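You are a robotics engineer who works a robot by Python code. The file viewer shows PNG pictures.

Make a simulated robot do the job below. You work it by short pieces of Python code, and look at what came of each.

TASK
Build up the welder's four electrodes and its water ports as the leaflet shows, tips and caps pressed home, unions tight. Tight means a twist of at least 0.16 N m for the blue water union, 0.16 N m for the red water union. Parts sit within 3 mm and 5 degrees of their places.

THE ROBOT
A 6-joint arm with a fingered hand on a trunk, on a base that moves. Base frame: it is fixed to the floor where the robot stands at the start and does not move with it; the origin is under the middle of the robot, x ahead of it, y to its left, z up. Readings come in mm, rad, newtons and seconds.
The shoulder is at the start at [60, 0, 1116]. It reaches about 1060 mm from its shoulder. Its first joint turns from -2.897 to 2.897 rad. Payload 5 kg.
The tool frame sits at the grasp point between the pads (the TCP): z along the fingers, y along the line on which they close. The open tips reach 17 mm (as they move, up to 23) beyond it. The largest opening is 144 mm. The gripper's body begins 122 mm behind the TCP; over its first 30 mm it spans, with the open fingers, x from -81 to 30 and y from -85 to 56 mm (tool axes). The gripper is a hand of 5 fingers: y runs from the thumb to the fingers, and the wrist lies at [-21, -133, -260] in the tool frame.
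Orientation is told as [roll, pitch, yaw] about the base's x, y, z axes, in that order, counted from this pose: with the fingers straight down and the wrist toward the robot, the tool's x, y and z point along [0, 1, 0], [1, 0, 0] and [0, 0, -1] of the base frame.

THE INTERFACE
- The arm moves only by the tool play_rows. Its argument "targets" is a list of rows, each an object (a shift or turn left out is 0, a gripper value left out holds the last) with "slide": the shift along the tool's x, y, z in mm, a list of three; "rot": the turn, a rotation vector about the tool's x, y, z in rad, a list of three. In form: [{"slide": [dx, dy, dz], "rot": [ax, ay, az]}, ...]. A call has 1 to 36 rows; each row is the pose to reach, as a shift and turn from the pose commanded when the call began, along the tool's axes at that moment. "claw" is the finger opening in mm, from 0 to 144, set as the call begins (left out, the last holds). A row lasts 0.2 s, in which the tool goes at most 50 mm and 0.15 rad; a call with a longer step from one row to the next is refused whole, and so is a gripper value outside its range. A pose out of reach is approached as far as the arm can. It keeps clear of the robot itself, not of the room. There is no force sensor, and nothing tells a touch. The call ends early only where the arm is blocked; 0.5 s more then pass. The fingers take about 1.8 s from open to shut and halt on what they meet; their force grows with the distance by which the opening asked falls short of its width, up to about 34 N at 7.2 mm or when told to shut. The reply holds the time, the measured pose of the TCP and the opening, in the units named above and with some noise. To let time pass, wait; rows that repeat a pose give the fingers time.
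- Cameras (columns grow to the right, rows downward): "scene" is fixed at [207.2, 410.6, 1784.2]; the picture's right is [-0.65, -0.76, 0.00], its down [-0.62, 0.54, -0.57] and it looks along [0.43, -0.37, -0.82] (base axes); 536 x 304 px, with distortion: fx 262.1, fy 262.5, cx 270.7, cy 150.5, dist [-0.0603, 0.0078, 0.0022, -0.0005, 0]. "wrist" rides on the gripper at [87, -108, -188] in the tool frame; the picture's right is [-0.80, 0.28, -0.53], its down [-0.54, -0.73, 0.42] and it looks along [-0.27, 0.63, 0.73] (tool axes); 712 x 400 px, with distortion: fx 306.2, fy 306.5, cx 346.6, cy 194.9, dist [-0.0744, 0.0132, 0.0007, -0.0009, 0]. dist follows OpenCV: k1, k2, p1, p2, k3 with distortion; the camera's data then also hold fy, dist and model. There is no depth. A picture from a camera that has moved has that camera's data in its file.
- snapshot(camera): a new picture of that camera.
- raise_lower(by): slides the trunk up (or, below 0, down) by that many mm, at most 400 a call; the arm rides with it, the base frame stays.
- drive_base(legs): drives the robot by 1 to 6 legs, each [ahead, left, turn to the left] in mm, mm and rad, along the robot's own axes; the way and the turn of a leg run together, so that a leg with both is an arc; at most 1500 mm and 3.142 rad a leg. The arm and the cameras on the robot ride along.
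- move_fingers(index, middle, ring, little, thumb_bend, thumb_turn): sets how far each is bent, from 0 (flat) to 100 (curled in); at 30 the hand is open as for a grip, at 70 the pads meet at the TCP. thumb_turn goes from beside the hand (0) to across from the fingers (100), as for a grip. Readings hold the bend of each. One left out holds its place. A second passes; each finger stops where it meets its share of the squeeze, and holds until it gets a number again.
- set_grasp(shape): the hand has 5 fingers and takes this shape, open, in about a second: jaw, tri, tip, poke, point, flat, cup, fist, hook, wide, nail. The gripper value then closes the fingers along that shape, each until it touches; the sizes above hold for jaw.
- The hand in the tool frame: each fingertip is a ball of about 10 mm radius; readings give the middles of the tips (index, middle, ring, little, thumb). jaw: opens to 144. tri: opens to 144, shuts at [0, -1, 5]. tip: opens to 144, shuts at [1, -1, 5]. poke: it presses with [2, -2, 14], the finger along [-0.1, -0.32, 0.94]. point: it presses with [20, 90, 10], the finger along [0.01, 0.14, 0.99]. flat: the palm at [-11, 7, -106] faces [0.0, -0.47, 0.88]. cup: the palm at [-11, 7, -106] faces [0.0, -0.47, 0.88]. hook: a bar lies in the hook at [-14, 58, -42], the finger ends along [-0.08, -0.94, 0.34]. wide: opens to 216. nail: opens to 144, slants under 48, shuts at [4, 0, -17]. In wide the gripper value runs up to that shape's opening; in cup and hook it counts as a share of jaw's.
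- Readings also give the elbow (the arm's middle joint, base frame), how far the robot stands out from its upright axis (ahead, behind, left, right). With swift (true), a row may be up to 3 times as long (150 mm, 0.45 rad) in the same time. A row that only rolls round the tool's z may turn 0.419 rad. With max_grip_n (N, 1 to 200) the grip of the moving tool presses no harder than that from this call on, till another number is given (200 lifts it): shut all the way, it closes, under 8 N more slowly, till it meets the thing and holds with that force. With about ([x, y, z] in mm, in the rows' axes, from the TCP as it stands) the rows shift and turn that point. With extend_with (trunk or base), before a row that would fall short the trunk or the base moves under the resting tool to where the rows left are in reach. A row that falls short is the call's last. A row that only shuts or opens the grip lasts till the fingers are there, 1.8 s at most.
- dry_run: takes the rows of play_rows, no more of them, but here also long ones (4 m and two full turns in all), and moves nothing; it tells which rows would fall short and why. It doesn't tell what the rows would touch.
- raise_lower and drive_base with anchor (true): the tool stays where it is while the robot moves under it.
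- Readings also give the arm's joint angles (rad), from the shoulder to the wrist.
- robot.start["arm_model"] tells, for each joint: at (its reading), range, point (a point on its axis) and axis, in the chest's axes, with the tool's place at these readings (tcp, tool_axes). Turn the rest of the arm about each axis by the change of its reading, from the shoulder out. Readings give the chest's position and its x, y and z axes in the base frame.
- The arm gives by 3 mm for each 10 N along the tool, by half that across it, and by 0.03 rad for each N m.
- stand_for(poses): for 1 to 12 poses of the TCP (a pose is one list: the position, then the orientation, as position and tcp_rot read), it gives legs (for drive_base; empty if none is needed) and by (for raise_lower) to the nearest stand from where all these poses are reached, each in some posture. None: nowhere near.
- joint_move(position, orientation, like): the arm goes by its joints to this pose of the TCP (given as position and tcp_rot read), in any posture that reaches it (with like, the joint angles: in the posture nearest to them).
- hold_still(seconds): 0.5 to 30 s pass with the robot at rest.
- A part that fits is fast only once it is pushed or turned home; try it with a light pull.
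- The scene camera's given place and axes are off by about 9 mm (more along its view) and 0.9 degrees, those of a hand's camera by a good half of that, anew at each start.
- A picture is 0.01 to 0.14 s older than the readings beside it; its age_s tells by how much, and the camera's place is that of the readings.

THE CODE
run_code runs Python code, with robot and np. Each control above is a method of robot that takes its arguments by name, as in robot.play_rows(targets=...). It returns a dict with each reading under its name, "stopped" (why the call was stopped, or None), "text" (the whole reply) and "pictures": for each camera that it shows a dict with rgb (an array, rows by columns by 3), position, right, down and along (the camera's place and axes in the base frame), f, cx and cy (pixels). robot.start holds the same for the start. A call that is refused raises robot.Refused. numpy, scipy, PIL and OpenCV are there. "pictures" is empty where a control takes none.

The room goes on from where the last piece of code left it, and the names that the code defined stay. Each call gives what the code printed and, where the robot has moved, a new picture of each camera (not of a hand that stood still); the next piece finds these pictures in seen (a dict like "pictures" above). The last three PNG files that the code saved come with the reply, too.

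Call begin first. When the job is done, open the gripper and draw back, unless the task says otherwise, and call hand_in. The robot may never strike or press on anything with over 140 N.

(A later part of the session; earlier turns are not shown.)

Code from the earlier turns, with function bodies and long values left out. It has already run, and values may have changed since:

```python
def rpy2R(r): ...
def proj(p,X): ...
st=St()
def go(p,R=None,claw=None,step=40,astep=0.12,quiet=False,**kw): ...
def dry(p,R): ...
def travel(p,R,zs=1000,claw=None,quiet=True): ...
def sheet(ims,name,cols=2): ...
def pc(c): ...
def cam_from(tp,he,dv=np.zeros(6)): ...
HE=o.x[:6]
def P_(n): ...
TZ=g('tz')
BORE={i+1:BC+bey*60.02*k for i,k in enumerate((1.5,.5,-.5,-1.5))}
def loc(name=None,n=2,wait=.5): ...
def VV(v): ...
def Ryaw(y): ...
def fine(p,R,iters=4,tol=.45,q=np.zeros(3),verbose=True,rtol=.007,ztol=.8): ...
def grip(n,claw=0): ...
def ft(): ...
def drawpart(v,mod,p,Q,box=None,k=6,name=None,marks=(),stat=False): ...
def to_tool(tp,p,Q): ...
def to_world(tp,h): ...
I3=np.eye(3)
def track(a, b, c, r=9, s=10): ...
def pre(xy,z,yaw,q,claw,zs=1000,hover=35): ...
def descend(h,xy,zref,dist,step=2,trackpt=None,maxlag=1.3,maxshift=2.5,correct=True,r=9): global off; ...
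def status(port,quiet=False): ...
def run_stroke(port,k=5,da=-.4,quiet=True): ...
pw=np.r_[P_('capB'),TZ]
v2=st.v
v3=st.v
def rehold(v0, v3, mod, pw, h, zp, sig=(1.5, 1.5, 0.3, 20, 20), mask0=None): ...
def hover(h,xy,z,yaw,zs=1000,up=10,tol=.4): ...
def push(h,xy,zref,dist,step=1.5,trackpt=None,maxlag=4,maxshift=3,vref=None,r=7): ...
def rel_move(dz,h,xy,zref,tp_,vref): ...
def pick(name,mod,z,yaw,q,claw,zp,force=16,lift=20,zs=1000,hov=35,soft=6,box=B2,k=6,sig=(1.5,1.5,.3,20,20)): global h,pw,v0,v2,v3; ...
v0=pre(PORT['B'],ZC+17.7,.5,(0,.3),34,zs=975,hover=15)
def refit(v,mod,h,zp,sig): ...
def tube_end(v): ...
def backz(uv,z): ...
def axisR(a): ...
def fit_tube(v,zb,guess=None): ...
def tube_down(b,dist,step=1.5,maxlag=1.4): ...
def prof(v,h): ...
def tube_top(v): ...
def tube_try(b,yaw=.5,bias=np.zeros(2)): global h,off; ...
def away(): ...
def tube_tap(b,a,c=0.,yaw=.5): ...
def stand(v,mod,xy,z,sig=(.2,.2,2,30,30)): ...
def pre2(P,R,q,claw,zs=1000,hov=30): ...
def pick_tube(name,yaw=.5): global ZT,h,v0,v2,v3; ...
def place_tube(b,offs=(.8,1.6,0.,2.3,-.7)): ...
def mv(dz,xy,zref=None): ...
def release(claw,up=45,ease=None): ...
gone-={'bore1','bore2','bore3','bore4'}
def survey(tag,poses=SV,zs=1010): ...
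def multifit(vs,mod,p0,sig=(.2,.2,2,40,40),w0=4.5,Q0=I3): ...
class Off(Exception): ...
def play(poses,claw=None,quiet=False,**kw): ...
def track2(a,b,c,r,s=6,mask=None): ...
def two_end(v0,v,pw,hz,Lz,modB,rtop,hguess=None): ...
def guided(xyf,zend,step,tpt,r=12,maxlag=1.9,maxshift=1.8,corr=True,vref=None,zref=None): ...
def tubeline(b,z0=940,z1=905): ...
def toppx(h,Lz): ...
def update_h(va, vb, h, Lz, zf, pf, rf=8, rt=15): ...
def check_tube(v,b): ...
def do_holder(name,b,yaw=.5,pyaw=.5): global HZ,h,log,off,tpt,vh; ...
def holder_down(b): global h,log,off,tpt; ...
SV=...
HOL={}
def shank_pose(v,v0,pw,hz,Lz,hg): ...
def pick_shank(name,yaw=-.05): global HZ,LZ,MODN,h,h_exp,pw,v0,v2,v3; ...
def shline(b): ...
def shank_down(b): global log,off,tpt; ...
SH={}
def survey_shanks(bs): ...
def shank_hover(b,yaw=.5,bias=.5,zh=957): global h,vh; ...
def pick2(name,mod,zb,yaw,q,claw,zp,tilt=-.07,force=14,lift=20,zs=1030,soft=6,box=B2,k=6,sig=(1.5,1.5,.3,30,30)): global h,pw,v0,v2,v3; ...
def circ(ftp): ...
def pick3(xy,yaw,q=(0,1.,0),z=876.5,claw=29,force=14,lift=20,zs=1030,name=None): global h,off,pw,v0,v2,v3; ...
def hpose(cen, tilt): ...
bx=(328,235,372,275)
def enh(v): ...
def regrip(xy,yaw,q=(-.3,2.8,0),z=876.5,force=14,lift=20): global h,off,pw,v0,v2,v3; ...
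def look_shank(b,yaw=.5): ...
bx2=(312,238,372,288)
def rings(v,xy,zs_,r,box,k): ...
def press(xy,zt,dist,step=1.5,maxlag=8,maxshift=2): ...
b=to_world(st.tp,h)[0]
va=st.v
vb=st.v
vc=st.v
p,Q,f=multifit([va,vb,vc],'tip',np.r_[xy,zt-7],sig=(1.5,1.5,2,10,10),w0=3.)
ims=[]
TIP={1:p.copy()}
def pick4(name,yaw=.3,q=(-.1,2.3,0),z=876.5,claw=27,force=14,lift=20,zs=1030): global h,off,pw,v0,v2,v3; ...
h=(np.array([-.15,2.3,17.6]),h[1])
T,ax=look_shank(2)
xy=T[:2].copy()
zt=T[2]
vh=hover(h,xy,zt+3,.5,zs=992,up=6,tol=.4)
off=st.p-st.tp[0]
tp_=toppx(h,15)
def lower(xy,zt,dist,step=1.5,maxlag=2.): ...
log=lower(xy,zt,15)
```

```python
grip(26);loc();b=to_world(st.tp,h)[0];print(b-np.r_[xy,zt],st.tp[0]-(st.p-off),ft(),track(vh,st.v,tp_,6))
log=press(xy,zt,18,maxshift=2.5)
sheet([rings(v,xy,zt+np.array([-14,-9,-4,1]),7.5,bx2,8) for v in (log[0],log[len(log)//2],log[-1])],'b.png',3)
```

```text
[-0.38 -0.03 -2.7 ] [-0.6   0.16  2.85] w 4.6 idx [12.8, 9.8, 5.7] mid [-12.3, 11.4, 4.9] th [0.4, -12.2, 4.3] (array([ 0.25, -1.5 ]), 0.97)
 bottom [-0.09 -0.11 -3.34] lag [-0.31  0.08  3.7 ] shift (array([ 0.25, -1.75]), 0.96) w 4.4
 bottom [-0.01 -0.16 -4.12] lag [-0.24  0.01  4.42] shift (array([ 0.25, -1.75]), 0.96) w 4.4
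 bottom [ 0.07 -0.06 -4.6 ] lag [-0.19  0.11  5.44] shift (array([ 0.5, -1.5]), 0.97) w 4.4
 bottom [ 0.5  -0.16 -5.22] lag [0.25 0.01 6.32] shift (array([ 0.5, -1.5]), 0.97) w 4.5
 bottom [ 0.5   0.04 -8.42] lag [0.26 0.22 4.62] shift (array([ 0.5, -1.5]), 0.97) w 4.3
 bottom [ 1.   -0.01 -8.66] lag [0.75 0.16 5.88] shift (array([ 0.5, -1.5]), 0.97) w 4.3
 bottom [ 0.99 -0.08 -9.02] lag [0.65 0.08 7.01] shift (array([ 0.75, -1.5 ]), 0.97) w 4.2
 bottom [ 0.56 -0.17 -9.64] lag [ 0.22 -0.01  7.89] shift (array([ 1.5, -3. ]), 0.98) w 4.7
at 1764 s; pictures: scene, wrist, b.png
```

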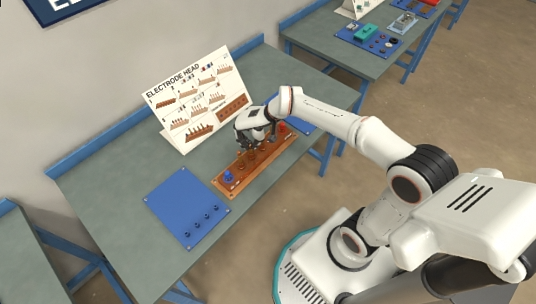

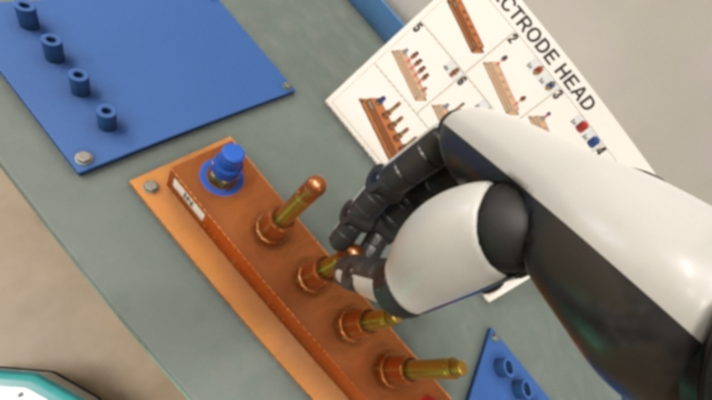

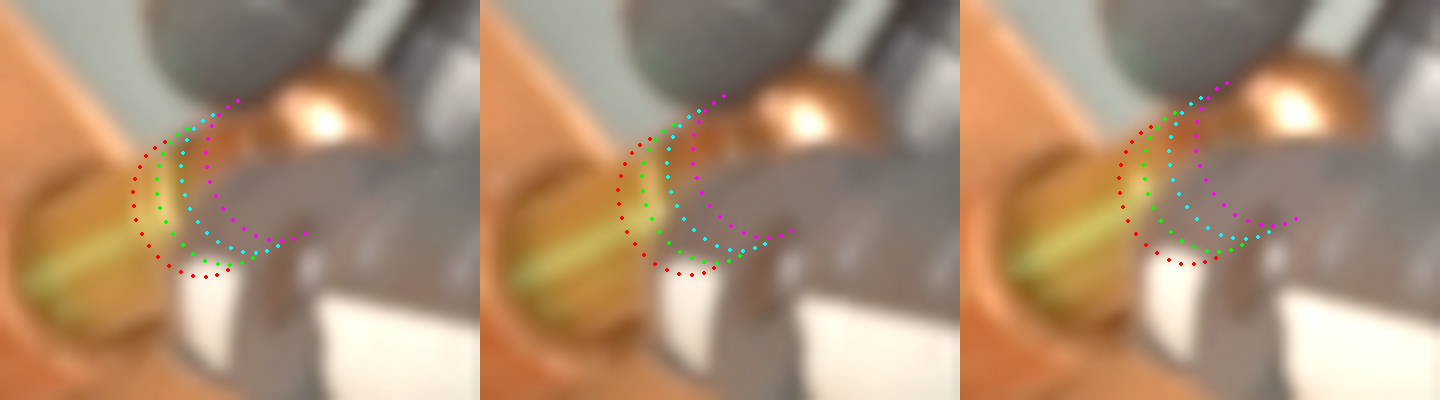

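```python
def finish(b_):
    lag=st.tp[0]-(st.p-off)
    go(st.p+[0,0,lag[2]-1.],quiet=True,step=3);loc();b=to_world(st.tp,h)[0];print(b-np.r_[xy,zt],st.tp[0]-(st.p-off))
    play([(st.p,st.R)],claw=29,quiet=True);loc(n=3);va=st.v
    go(st.p+[0,0,24],step=8,quiet=True);loc(n=3);vb=st.v
    go(st.p+[14,-14,6 if b_!=3 else 22],step=10,quiet=True);loc(n=3);vc=st.v
    p,Q,f=multifit([va,vb,vc],'tip',np.r_[xy,zt-7],sig=(1.5,1.5,2,10,10),w0=3.);print('tip',p-np.r_[BORE[b_],0],Q[:2,2]*1000,f);TIP[b_]=p
    ims=[]
    for v in (va,vb,vc):
        u=proj(VV(v),p);ims.append(drawpart(v,'tip',p,Q,(int(u[0])-35,int(u[1])-35,int(u[0])+35,int(u[1])+35),7))
    sheet(ims,'a.png',3)
finish(2)
```

```text
[ 0.23 -0.24 -9.1 ] [ 0.02 -0.09  1.56]
tip [ -0.19   0.17 957.69] [0.94 0.  ] (52, 0.2)
at 1770 s; pictures: scene, wrist, a.png
```

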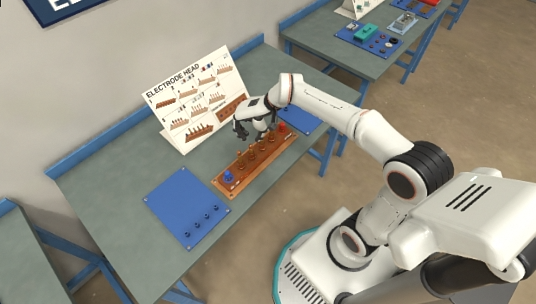

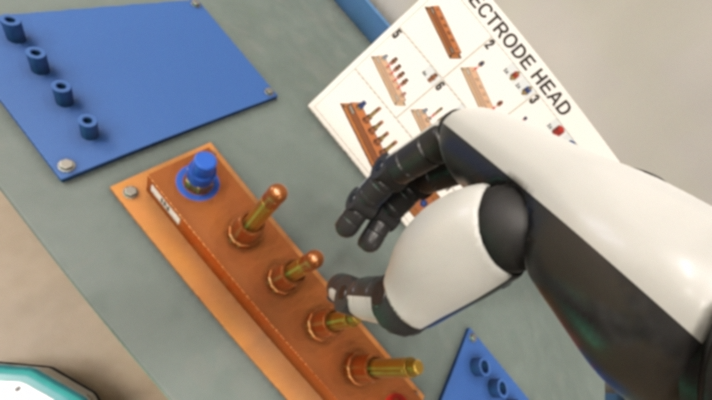

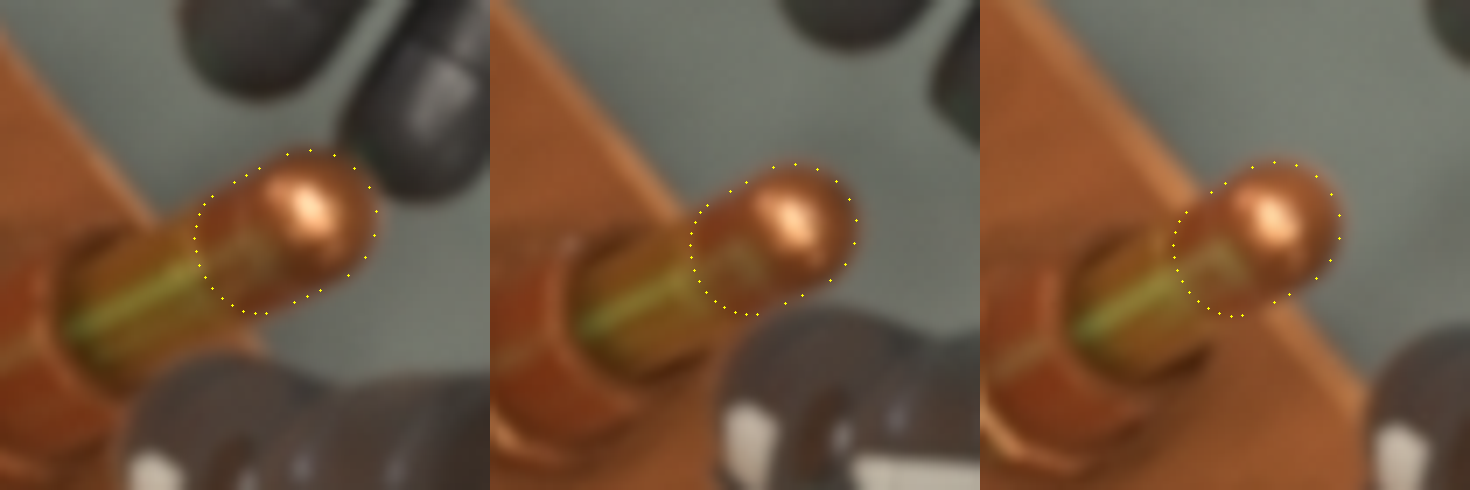

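```python
pick4('t4')
```

```text
stands [ 785.68 -334.88  858.83] [ 0.03 -0.18] (31, 0.12)
 z 878.47 lag [ 1.18 -0.78 -0.57] e [-1.41  0.5 ]
 z 877.06 lag [ 0.4  -0.61 -0.01] e [0.29 0.13]
 z 877.0 lag [ 0.38 -0.6   0.49] e [0.27 0.12]
 z 875.47 lag [-0.11 -0.19 -0.54] e [ 0.75 -0.29]
 z 875.57 lag [-0.42 -0.24 -0.44] e [ 0.66 -0.21]
tool [-0.56  2.95 16.72]
w 6.2 idx [12.5, 12.8, 5.6] mid [-12.1, 13.7, 5.8] th [0.4, -14.6, 4.1]
w 4.7 idx [12.9, 12.7, 4.9] mid [-12.6, 13.2, 4.9] th [1.7, -12.0, 4.0]
w 4.7 idx [12.9, 12.7, 4.9] mid [-12.6, 13.2, 4.9] th [1.7, -12.0, 4.0] [ 783.25 -335.27  894.55]
h [-0.44  2.91 16.71] circ [(array([-0.03,  3.67]), np.float64(15.769959435286852), np.float64(4.6000000000000005)), (array([-0.03,  3.67]), np.float64(15.769959435286852), np.float64(4.6000000000000005))]
at 1789 s; pictures: scene, wrist, a.png
```

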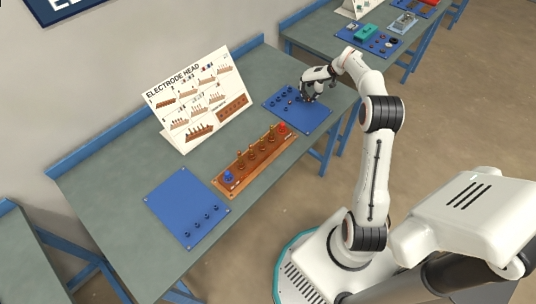

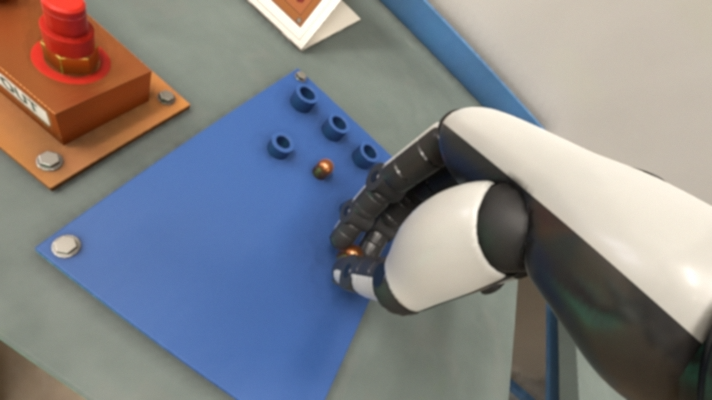

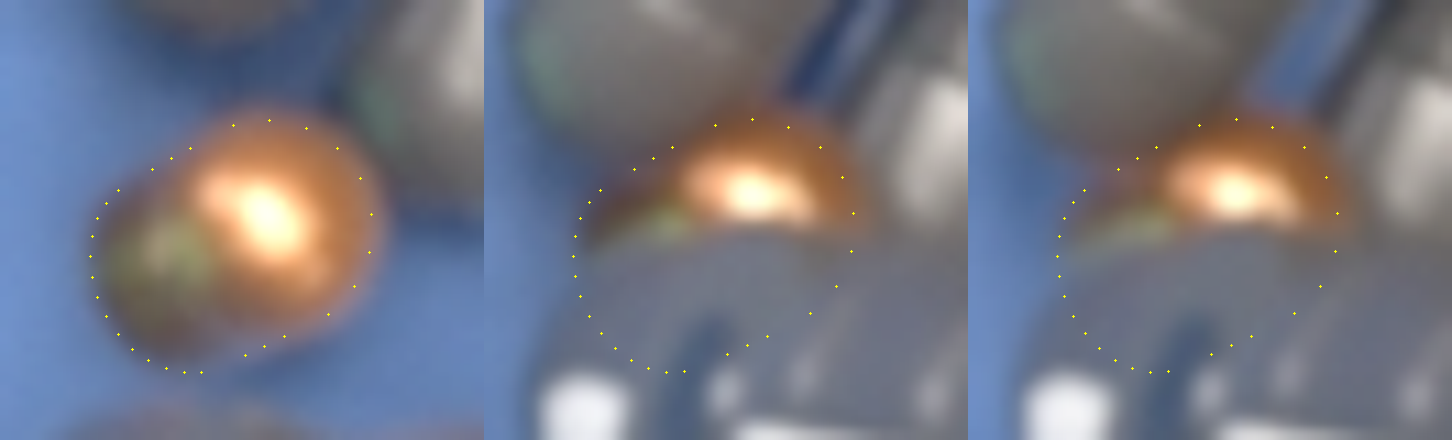

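```python
h=(np.array([-.3,3.2,16.7]),h[1])
T,ax=look_shank(3);print(SH[3][0]-np.r_[BORE[3],0],ft(),circ(st.last['fingertips']))
xy=T[:2].copy();zt=T[2]
vh=hover(h,xy,zt+3,.5,zs=1012,up=6,tol=.4);off=st.p-st.tp[0]
tp_=toppx(h,15)
log=lower(xy,zt,15)
sheet([rings(v,xy,zt+np.array([-14,-9,-4,1]),7.5,bx2,8) for v in (log[0],log[len(log)//2],log[-1])],'b.png',3)
```

```text
near bottom [ -0.51  -0.51 901.24] top [ -0.59  -0.91 964.04] tilt [-1.27 -6.36] (37, 0.31)
all bottom [ -0.51  -0.54 901.42] top [ -0.53  -0.88 964.22] tilt [-0.24 -5.3 ] (101, 0.32)
[ -0.53  -0.86 964.49] w 3.0 idx [11.3, 10.9, 5.2] mid [-11.2, 12.2, 6.0] th [-0.6, -11.7, 3.8] (array([-0.46,  2.66]), np.float64(14.361780255320392), np.float64(5.0))
hover e [ 0.42 -0.44 -0.17] (316, 0.19, array([0.15, 0.16, 0.18]))
 bottom [0.28 0.75 1.55] lag [ 0.68  0.35 -0.12] shift (array([0., 0.]), 1.0) w 4.2
 bottom [-0.07  0.35  0.53] lag [0.32 0.16 0.36] shift (array([0., 0.]), 1.0) w 4.2
 bottom [-0.1   0.24 -0.47] lag [0.28 0.04 0.86] shift (array([0.25, 0.  ]), 1.0) w 4.2
 bottom [-0.19  0.01 -1.43] lag [ 0.17 -0.22  1.39] shift (array([0.5, 0. ]), 1.0) w 4.3
 bottom [-0.12 -0.07 -1.85] lag [ 0.24 -0.3   2.47] shift (array([0.5 , 0.25]), 0.99) w 4.3
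at 1808 s; pictures: scene, wrist, a.png, b.png
```

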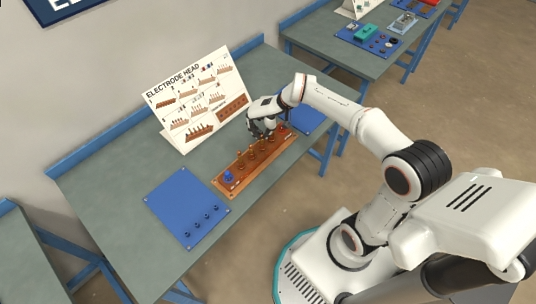

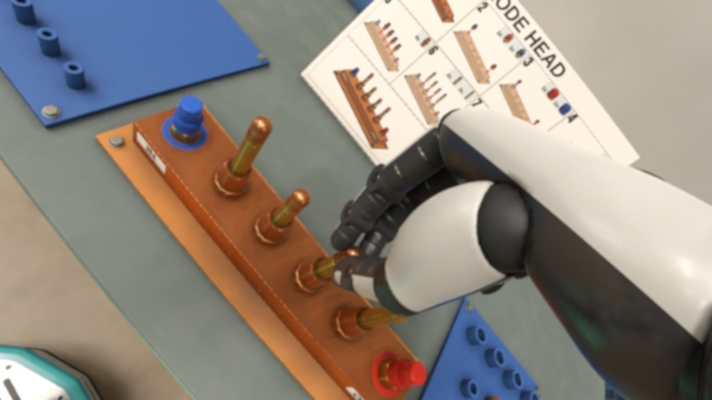

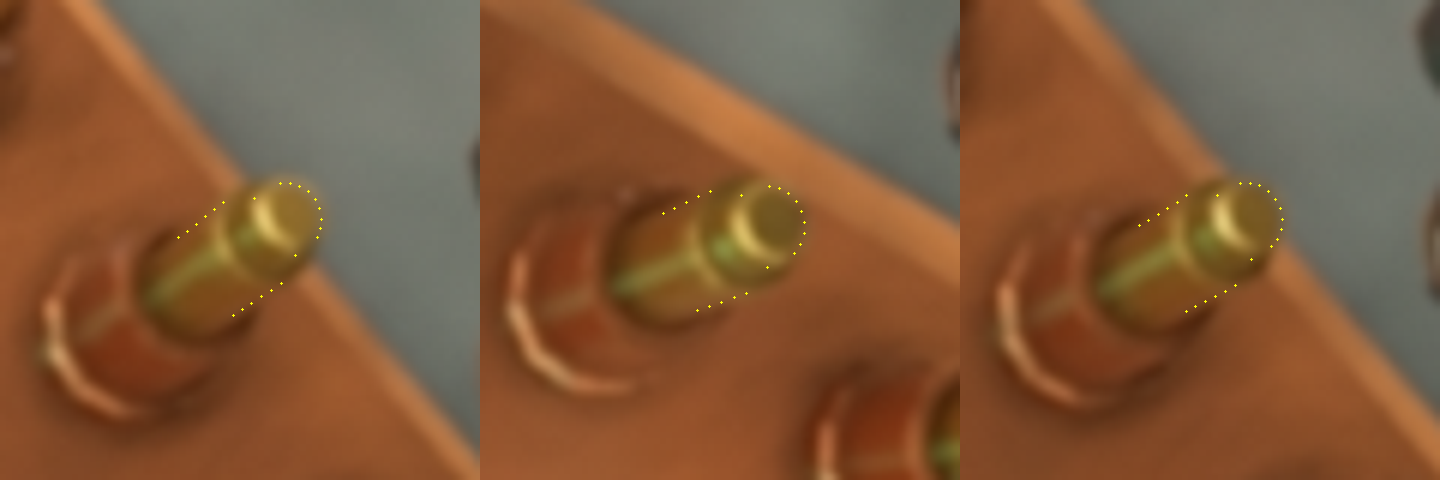

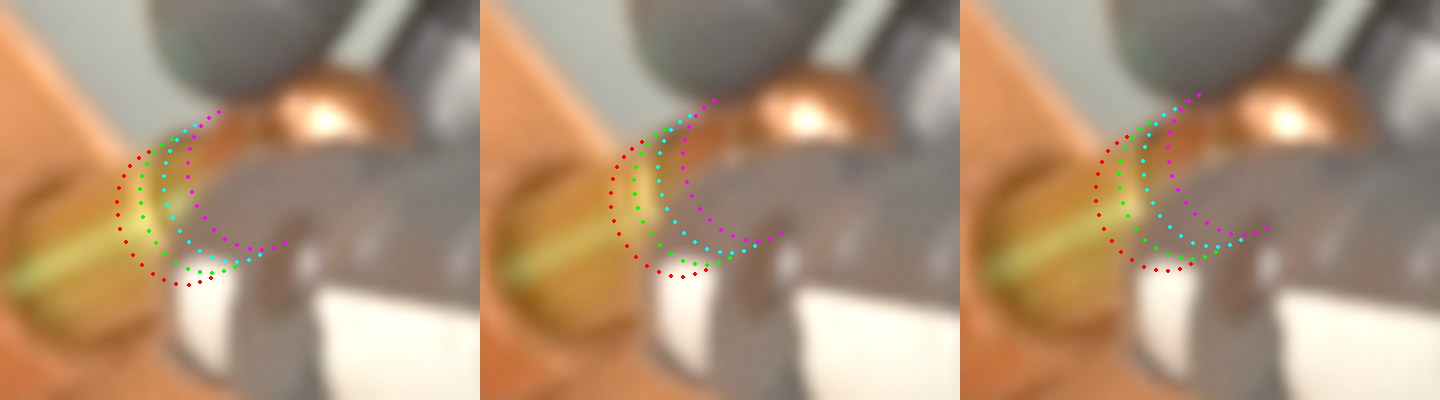

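```python
grip(26);loc();b=to_world(st.tp,h)[0];print(b-np.r_[xy,zt],st.tp[0]-(st.p-off),ft(),track(vh,st.v,tp_,6))
log=press(xy,zt,18,maxshift=2.8)
sheet([rings(v,xy,zt+np.array([-14,-9,-4,1]),7.5,bx2,8) for v in (log[0],log[len(log)//2],log[-1])],'b.png',3)
```

```text
[-0.36  0.11 -2.18] [-0.01 -0.1   2.14] w 4.4 idx [12.0, 9.5, 5.4] mid [-13.2, 13.3, 5.8] th [0.1, -12.5, 3.7] (array([ 1.  , -0.25]), 0.99)
 bottom [-0.32 -0.03 -2.4 ] lag [ 0.02 -0.26  3.41] shift (array([ 1.  , -0.25]), 0.99) w 4.8
 bottom [-0.49  0.23 -3.32] lag [-0.17  0.01  4.  ] shift (array([ 1.  , -0.25]), 0.99) w 4.8
 bottom [-0.04  0.15 -3.98] lag [ 0.26 -0.08  4.83] shift (array([ 0.5, -0.5]), 0.99) w 3.7
 bottom [-0.19  0.31 -4.59] lag [0.07 0.11 5.71] shift (array([ 0.5, -0.5]), 0.99) w 3.7
 bottom [ 0.27  0.44 -7.4 ] lag [0.58 0.22 4.41] shift (array([ 0.5, -0.5]), 0.99) w 4.0
 bottom [ 0.98  0.28 -8.33] lag [1.29 0.07 4.98] shift (array([ 0.5, -0.5]), 0.99) w 4.0
 bottom [ 1.16 -0.09 -8.53] lag [ 1.44 -0.31  6.28] shift (array([ 0.5 , -0.75]), 0.99) w 4.0
 bottom [ 1.02  0.07 -8.83] lag [ 1.26 -0.12  7.47] shift (array([ 0.5 , -0.75]), 0.99) w 4.1
 bottom [ 0.9   0.03 -9.04] lag [ 1.13 -0.15  8.77] shift (array([ 1.  , -1.25]), 0.99) w 4.0
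at 1818 s; pictures: scene, wrist, b.png
```

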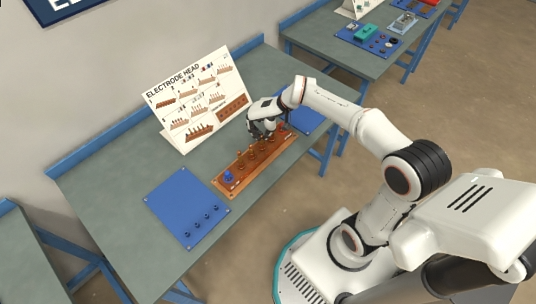

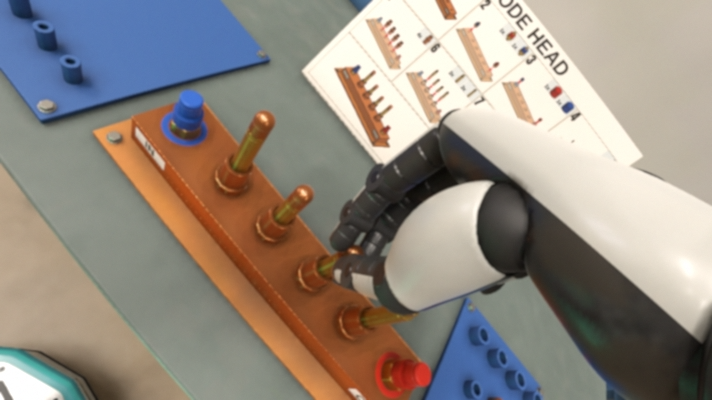

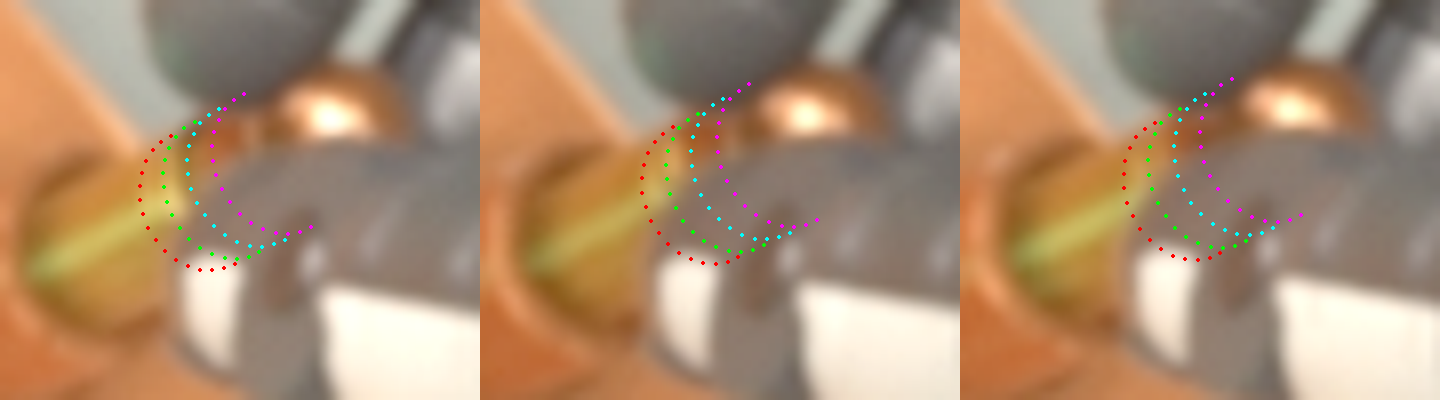

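```python
finish(3)
```

```text
[ 0.44 -0.53 -8.1 ] [ 0.79 -0.75  1.96]
tip [ -0.51  -0.53 957.63] [ 0.65 -1.93] (55, 0.19)
at 1824 s; pictures: scene, wrist, a.png
```

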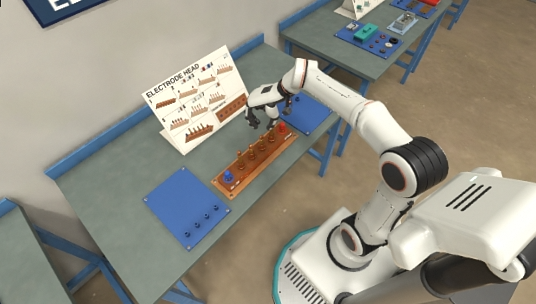

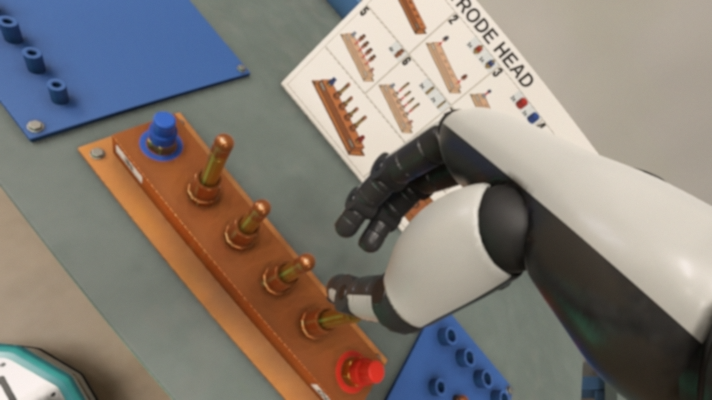

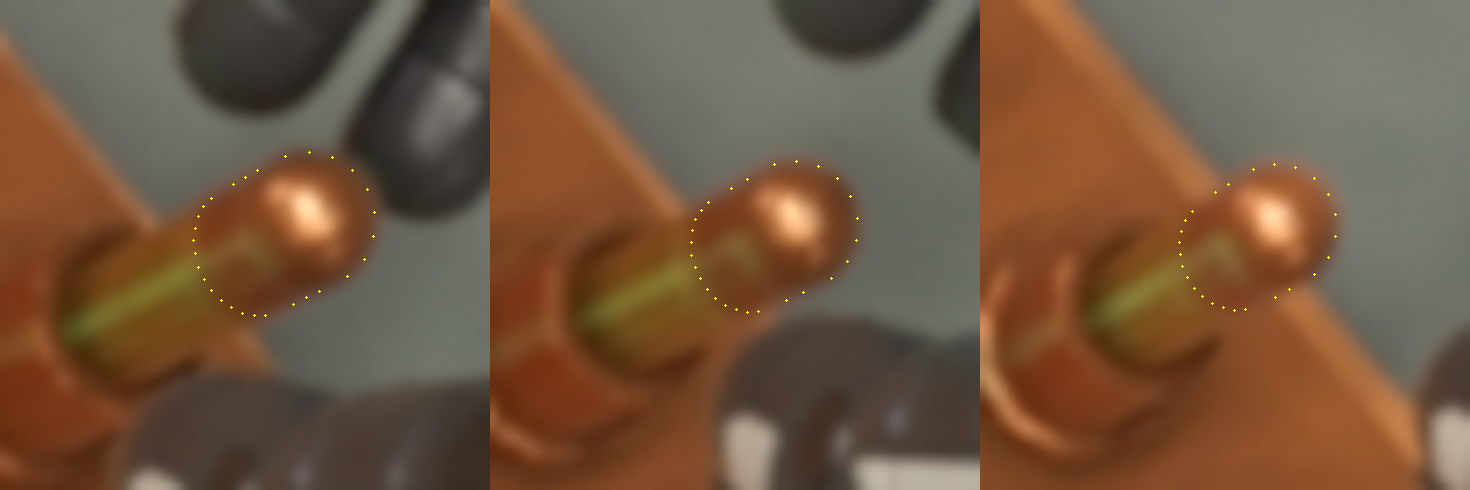

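```python
pick4('t3')
```

```text
stands [ 847.73 -266.97  858.83] [-0.01 -0.23] (33, 0.11)
 z 877.91 lag [-0.7  -0.12 -0.38] e [ 0.33 -0.03]
 z 876.79 lag [-0.49 -0.05 -0.09] e [ 0.06 -0.1 ]
tool [-0.22  2.41 17.94]
w 7.0 idx [11.7, 14.2, 6.5] mid [-12.5, 15.3, 5.0] th [-0.3, -13.9, 3.9]
w 6.8 idx [12.4, 14.9, 4.8] mid [-12.0, 13.8, 5.4] th [0.6, -13.3, 3.7]
w 6.4 idx [12.4, 14.9, 4.8] mid [-12.0, 13.8, 5.4] th [0.8, -12.0, 4.3] [ 845.84 -266.83  896.17]
h [-0.24  2.44 17.86] circ [(array([0.7 , 3.23]), np.float64(16.52664394186861), np.float64(4.633333333333333)), (array([0.67, 4.01]), np.float64(16.009372051958902), np.float64(4.833333333333333))]
at 1841 s; pictures: scene, wrist, a.png
```

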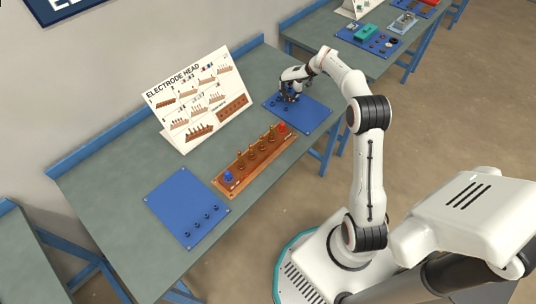

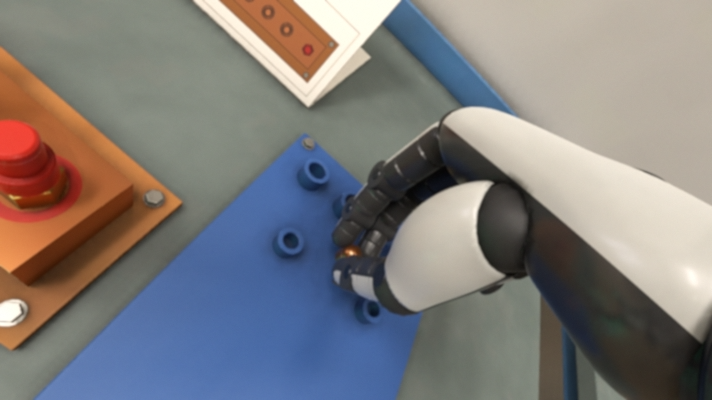

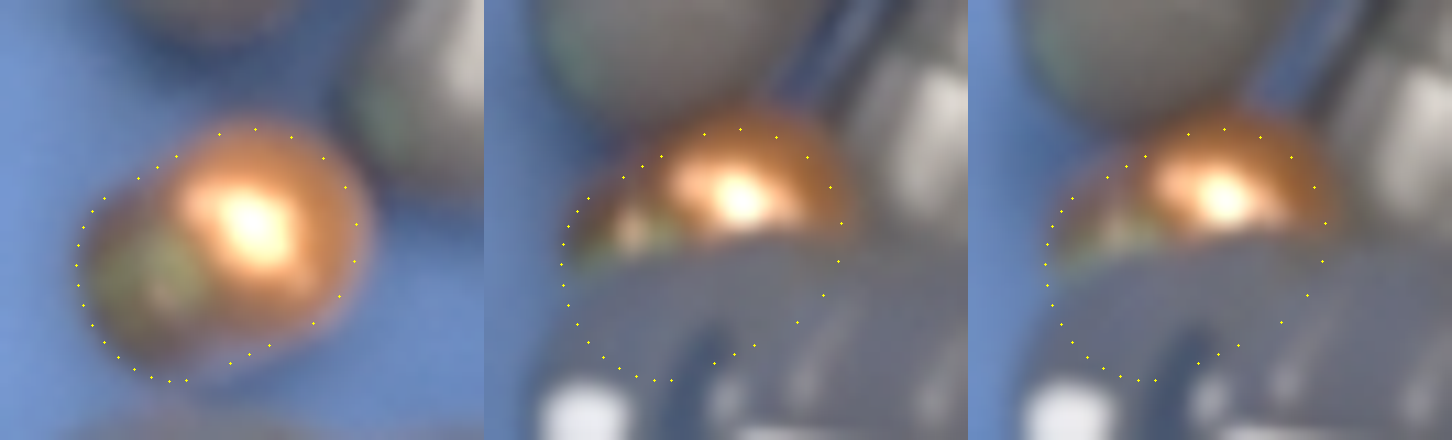

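```python
h=(np.array([.2,3.4,17.9]),h[1])
T,ax=look_shank(4);print(SH[4][0]-np.r_[BORE[4],0],ft(),circ(st.last['fingertips']))
xy=T[:2].copy();zt=T[2]
vh=hover(h,xy,zt+3,.5,zs=1012,up=6,tol=.4);off=st.p-st.tp[0]
tp_=toppx(h,15)
log=lower(xy,zt,15)
sheet([rings(v,xy,zt+np.array([-14,-9,-4,1]),7.5,bx2,8) for v in (log[0],log[len(log)//2],log[-1])],'b.png',3)
```

```text
near bottom [ -0.39  -0.5  901.37] top [  0.31  -0.96 984.17] tilt [ 8.53 -5.46] (55, 0.24)
all bottom [ -0.4   -0.46 901.33] top [  0.29  -1.   984.13] tilt [ 8.32 -6.47] (132, 0.21)
[  0.02  -0.99 984.38] w 6.4 idx [13.1, 14.1, 5.1] mid [-12.9, 13.2, 5.2] th [-0.1, -11.5, 3.3] (array([0.42, 4.44]), np.float64(15.943983205752462), np.float64(4.533333333333334))
hover e [ 0.28  0.06 -0.46] (350, 0.12, array([0.14, 0.15, 0.16]))
 bottom [0.39 0.16 1.71] lag [ 0.67  0.24 -0.24] shift (array([0., 0.]), 1.0) w 5.6
 bottom [ 0.4  -0.41  0.33] lag [ 0.71 -0.34 -0.12] shift (array([0., 0.]), 1.0) w 5.6
 bottom [ 0.2   0.44 -0.68] lag [0.52 0.49 0.36] shift (array([ 0.25, -0.5 ]), 0.99) w 5.5
 bottom [ 0.04  0.11 -1.35] lag [0.36 0.16 1.2 ] shift (array([ 0.5, -1. ]), 0.99) w 5.5
 bottom [ 0.7   0.2  -1.88] lag [1.01 0.24 2.16] shift (array([ 0.75, -1.  ]), 0.99) w 5.5
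at 1856 s; pictures: scene, wrist, a.png, b.png
```

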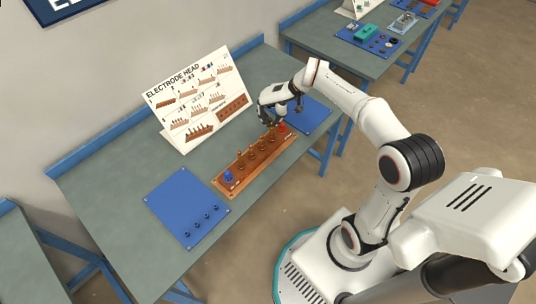

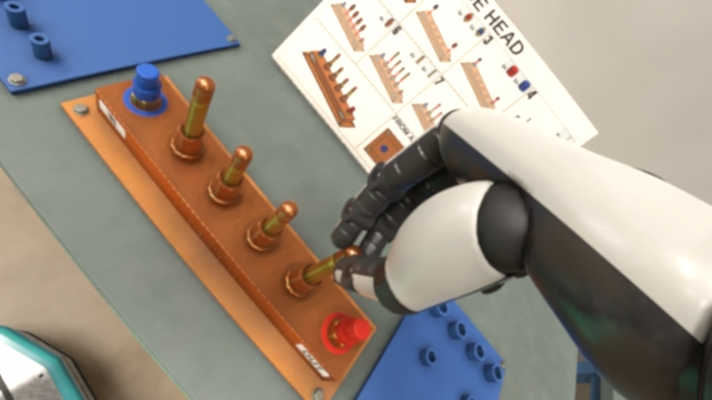

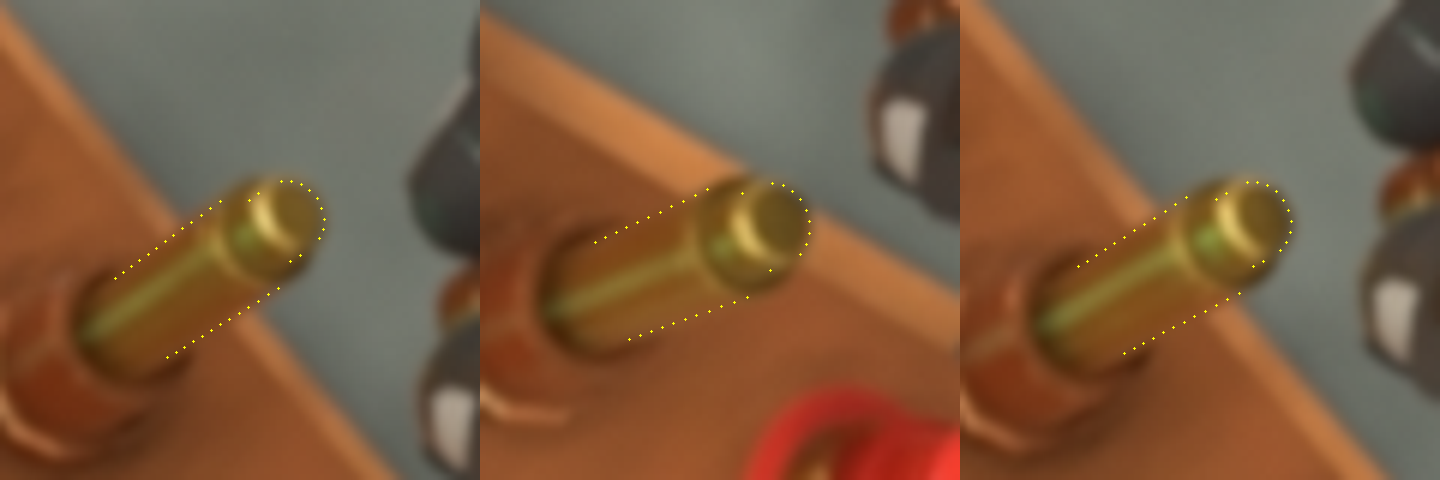

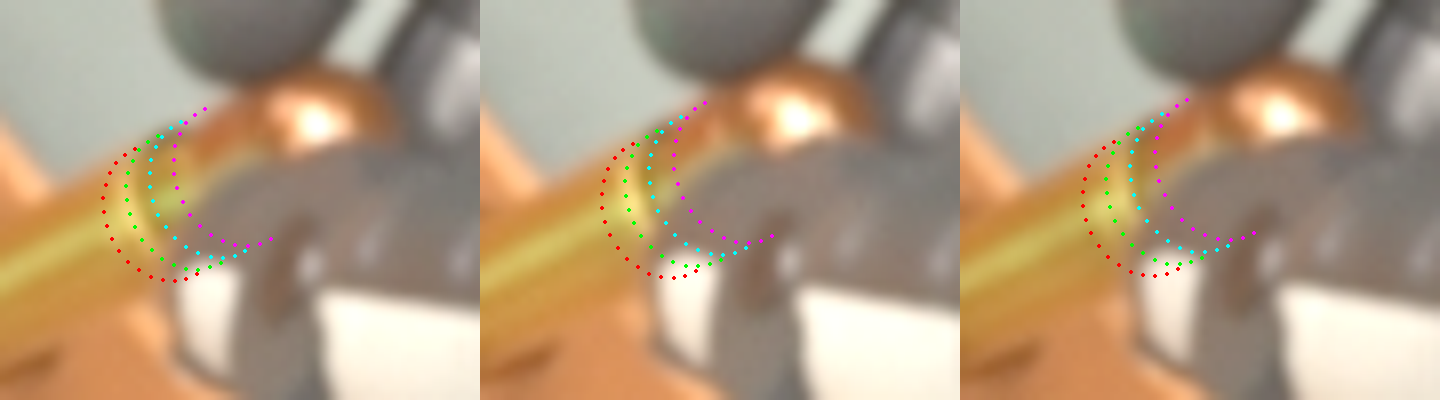

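```python
grip(26);loc();b=to_world(st.tp,h)[0];print(b-np.r_[xy,zt],st.tp[0]-(st.p-off),ft(),track(vh,st.v,tp_,6))
log=press(xy,zt,18,maxshift=3.2)
sheet([rings(v,xy,zt+np.array([-14,-9,-4,1]),7.5,bx2,8) for v in (log[0],log[len(log)//2],log[-1])],'b.png',3)
```

```text
[ 0.71  0.13 -2.16] [1.02 0.18 1.88] w 5.0 idx [12.6, 13.2, 4.7] mid [-12.6, 11.8, 4.6] th [0.7, -10.3, 2.8] (array([ 0.25, -3.  ]), 0.99)
 bottom [ 0.66  0.61 -2.48] lag [0.94 0.65 3.06] shift (array([ 0.  , -3.25]), 0.99) w 4.9
at 1858 s; pictures: scene, wrist, b.png
```

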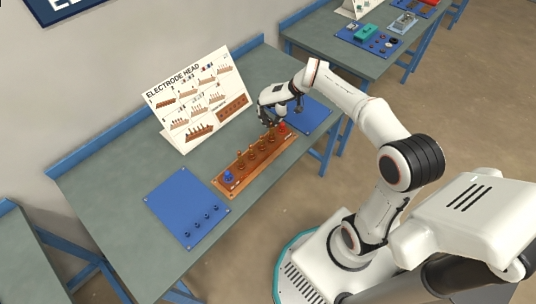

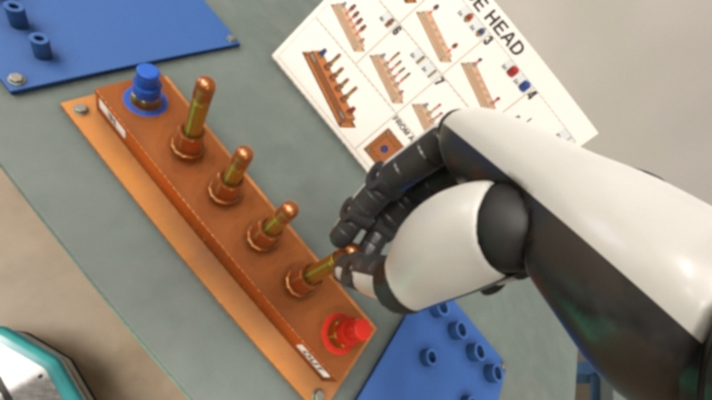

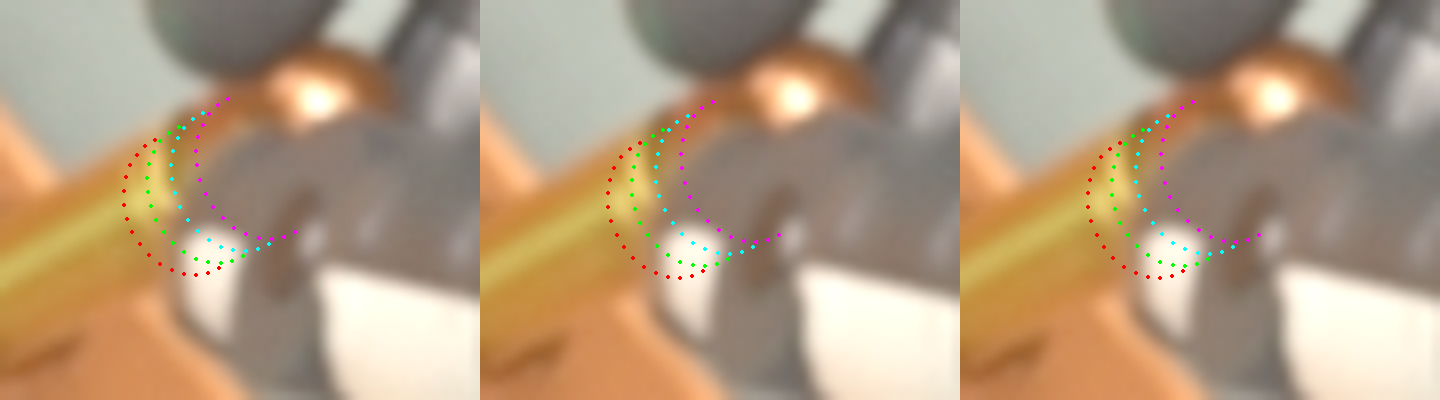

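```python
c,rr,zz=circ(st.last['fingertips']);print(c,rr)
h=(np.array([.5,5.3,17.6]),h[1]);b=to_world(st.tp,h)[0];print(b-np.r_[xy,zt])
e=xy-b[:2];go(st.p+[e[0]*.9,e[1]*.9,0],quiet=True,step=2);loc(n=3);b=to_world(st.tp,h)[0];print(b-np.r_[xy,zt],st.tp[0]-(st.p-off),track(vh,st.v,tp_,6))
p,Q,f=multifit([st.v],'slT',np.r_[HOL[4][:2],901.4],sig=(.2,.2,.2,15,15),w0=2.5);print(p+Q[:,2]*82.8-np.r_[xy,zt],f)
vh=st.v;tp_=toppx(h,15)
log=press(xy,zt,16,maxshift=2.5)
sheet([rings(v,xy,zt+np.array([-14,-9,-4,1]),7.5,bx2,8) for v in (log[0],log[len(log)//2],log[-1])],'b.png',3)
```

```text
[1.4 5. ] 15.311922842970137
[ 2.19  1.78 -2.18]
[ 0.65  0.16 -2.55] [1.35 0.62 2.68] (array([ 0. , -3.5]), 0.99)
[-0.08  0.15  0.08] (11, 0.19)
 bottom [ 0.95 -0.11 -3.28] lag [1.65 0.35 3.45] shift (array([0., 0.]), 1.0) w 5.0
 bottom [ 0.46  0.17 -3.56] lag [1.14 0.64 4.67] shift (array([ 0.  , -0.25]), 0.99) w 5.0
 bottom [ 0.24  0.24 -4.34] lag [0.88 0.71 5.38] shift (array([ 0.25, -0.25]), 1.0) w 5.0
 bottom [ 0.2   0.14 -4.9 ] lag [0.83 0.6  6.32] shift (array([ 0.5 , -0.25]), 0.99) w 5.3
 bottom [ 0.24  0.07 -8.23] lag [1.02 0.54 4.52] shift (array([ 0.25, -0.25]), 0.99) w 5.1
 bottom [ 0.5  -0.21 -8.51] lag [1.25 0.24 5.74] shift (array([ 0.25, -0.25]), 0.99) w 5.4
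 bottom [ 0.1  -0.03 -8.68] lag [0.82 0.42 7.06] shift (array([ 0.5, -0.5]), 0.99) w 5.4
 bottom [ 0.22 -0.13 -9.25] lag [0.9  0.32 7.97] shift (array([ 0.75, -0.5 ]), 0.99) w 5.5
 bottom [ 0.29 -0.04 -9.49] lag [0.95 0.41 9.23] shift (array([ 0.75, -0.75]), 0.99) w 5.2
at 1867 s; pictures: scene, wrist, b.png
```

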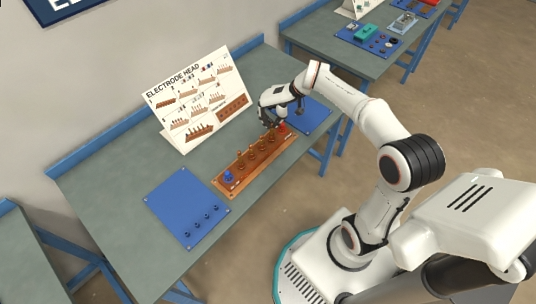

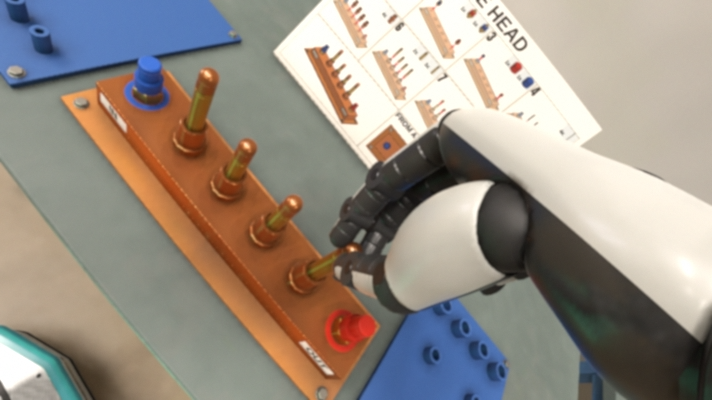

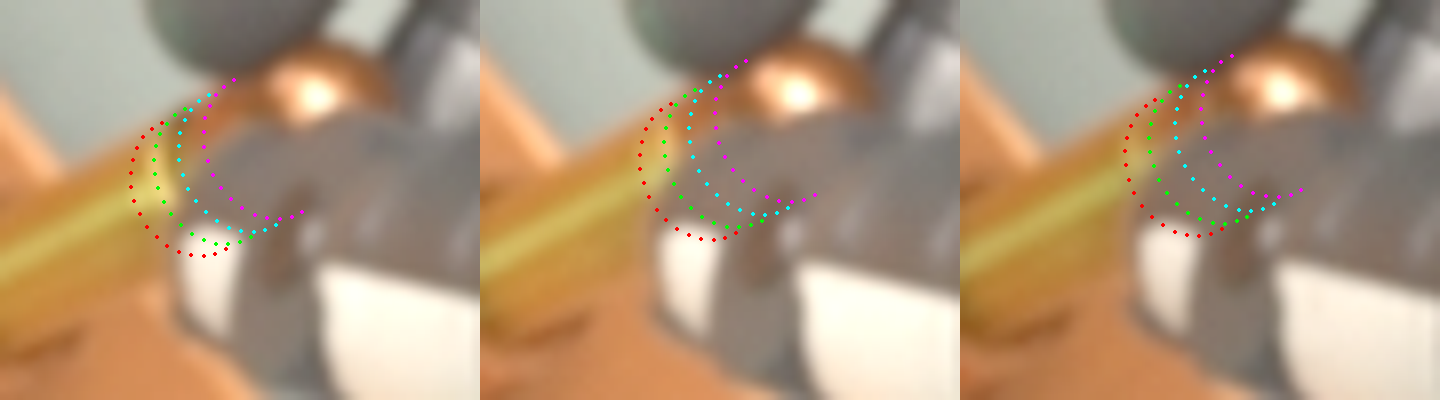

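```python
finish(4)
print(SV)
# candidate side views: camera low and in front of the block
for p_,rp in [([760,40,1060],[0,-.5,.7]),([780,40,1070],[0,-.7,.7]),([800,0,1070],[.3,-.6,.7]),([800,0,1060],[-.3,-.6,.6]),([790,-20,1060],[0,-.6,.6])]:
    R=rpy2R(rp);c,Rc=cam_from((np.array(p_,float),R),HE);d=np.r_[709,52,965]-c
    print(p_,rp,'cam',c,'el',np.degrees(np.arctan2(-d[2],np.linalg.norm(d[:2]))).round(),'px',pc(d@Rc),dry(p_,R)[:60])
```

```text
[-0.02 -0.35 -8.5 ] [0.77 0.12 2.02]
tip [ -0.67  -0.7  977.39] [ 3.72 -1.58] (54, 0.24)
[([700, 60, 1000], [0, 0, 1.0]), ([720, -70, 1000], [0, 0, 0.9]), ([690, -10, 1000], [0, 0, 0.3]), ([660, 0, 1000], [0, 0, -0.5]), ([690, -80, 1000], [0, 0, 0.0])]
[760, 40, 1060] [0, -0.5, 0.7] cam [ 552.18  -13.28 1170.29] el 50.0 px [235.03 334.35] every row is in reach
fingertips at the last pose, as now be
[780, 40, 1070] [0, -0.7, 0.7] cam [ 558.37  -24.91 1139.69] el 46.0 px [202.37 368.71] every row is in reach
fingertips at the last pose, as now be
[800, 0, 1070] [0.3, -0.6, 0.7] cam [ 615.01 -112.69 1176.17] el 48.0 px [179.67 339.05] every row is in reach
fingertips at the last pose, as now be
[800, 0, 1060] [-0.3, -0.6, 0.6] cam [ 567.11   16.31 1120.74] el 47.0 px [141.33 310.68] every row is in reach
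fingertips at the last pose, as now be
[790, -20, 1060] [0, -0.6, 0.6] cam [ 569.61  -57.94 1150.44] el 46.0 px [155.68 297.68] every row is in reach
fingertips at the last pose, as now be
at 1873 s; pictures: scene, wrist, a.png
```

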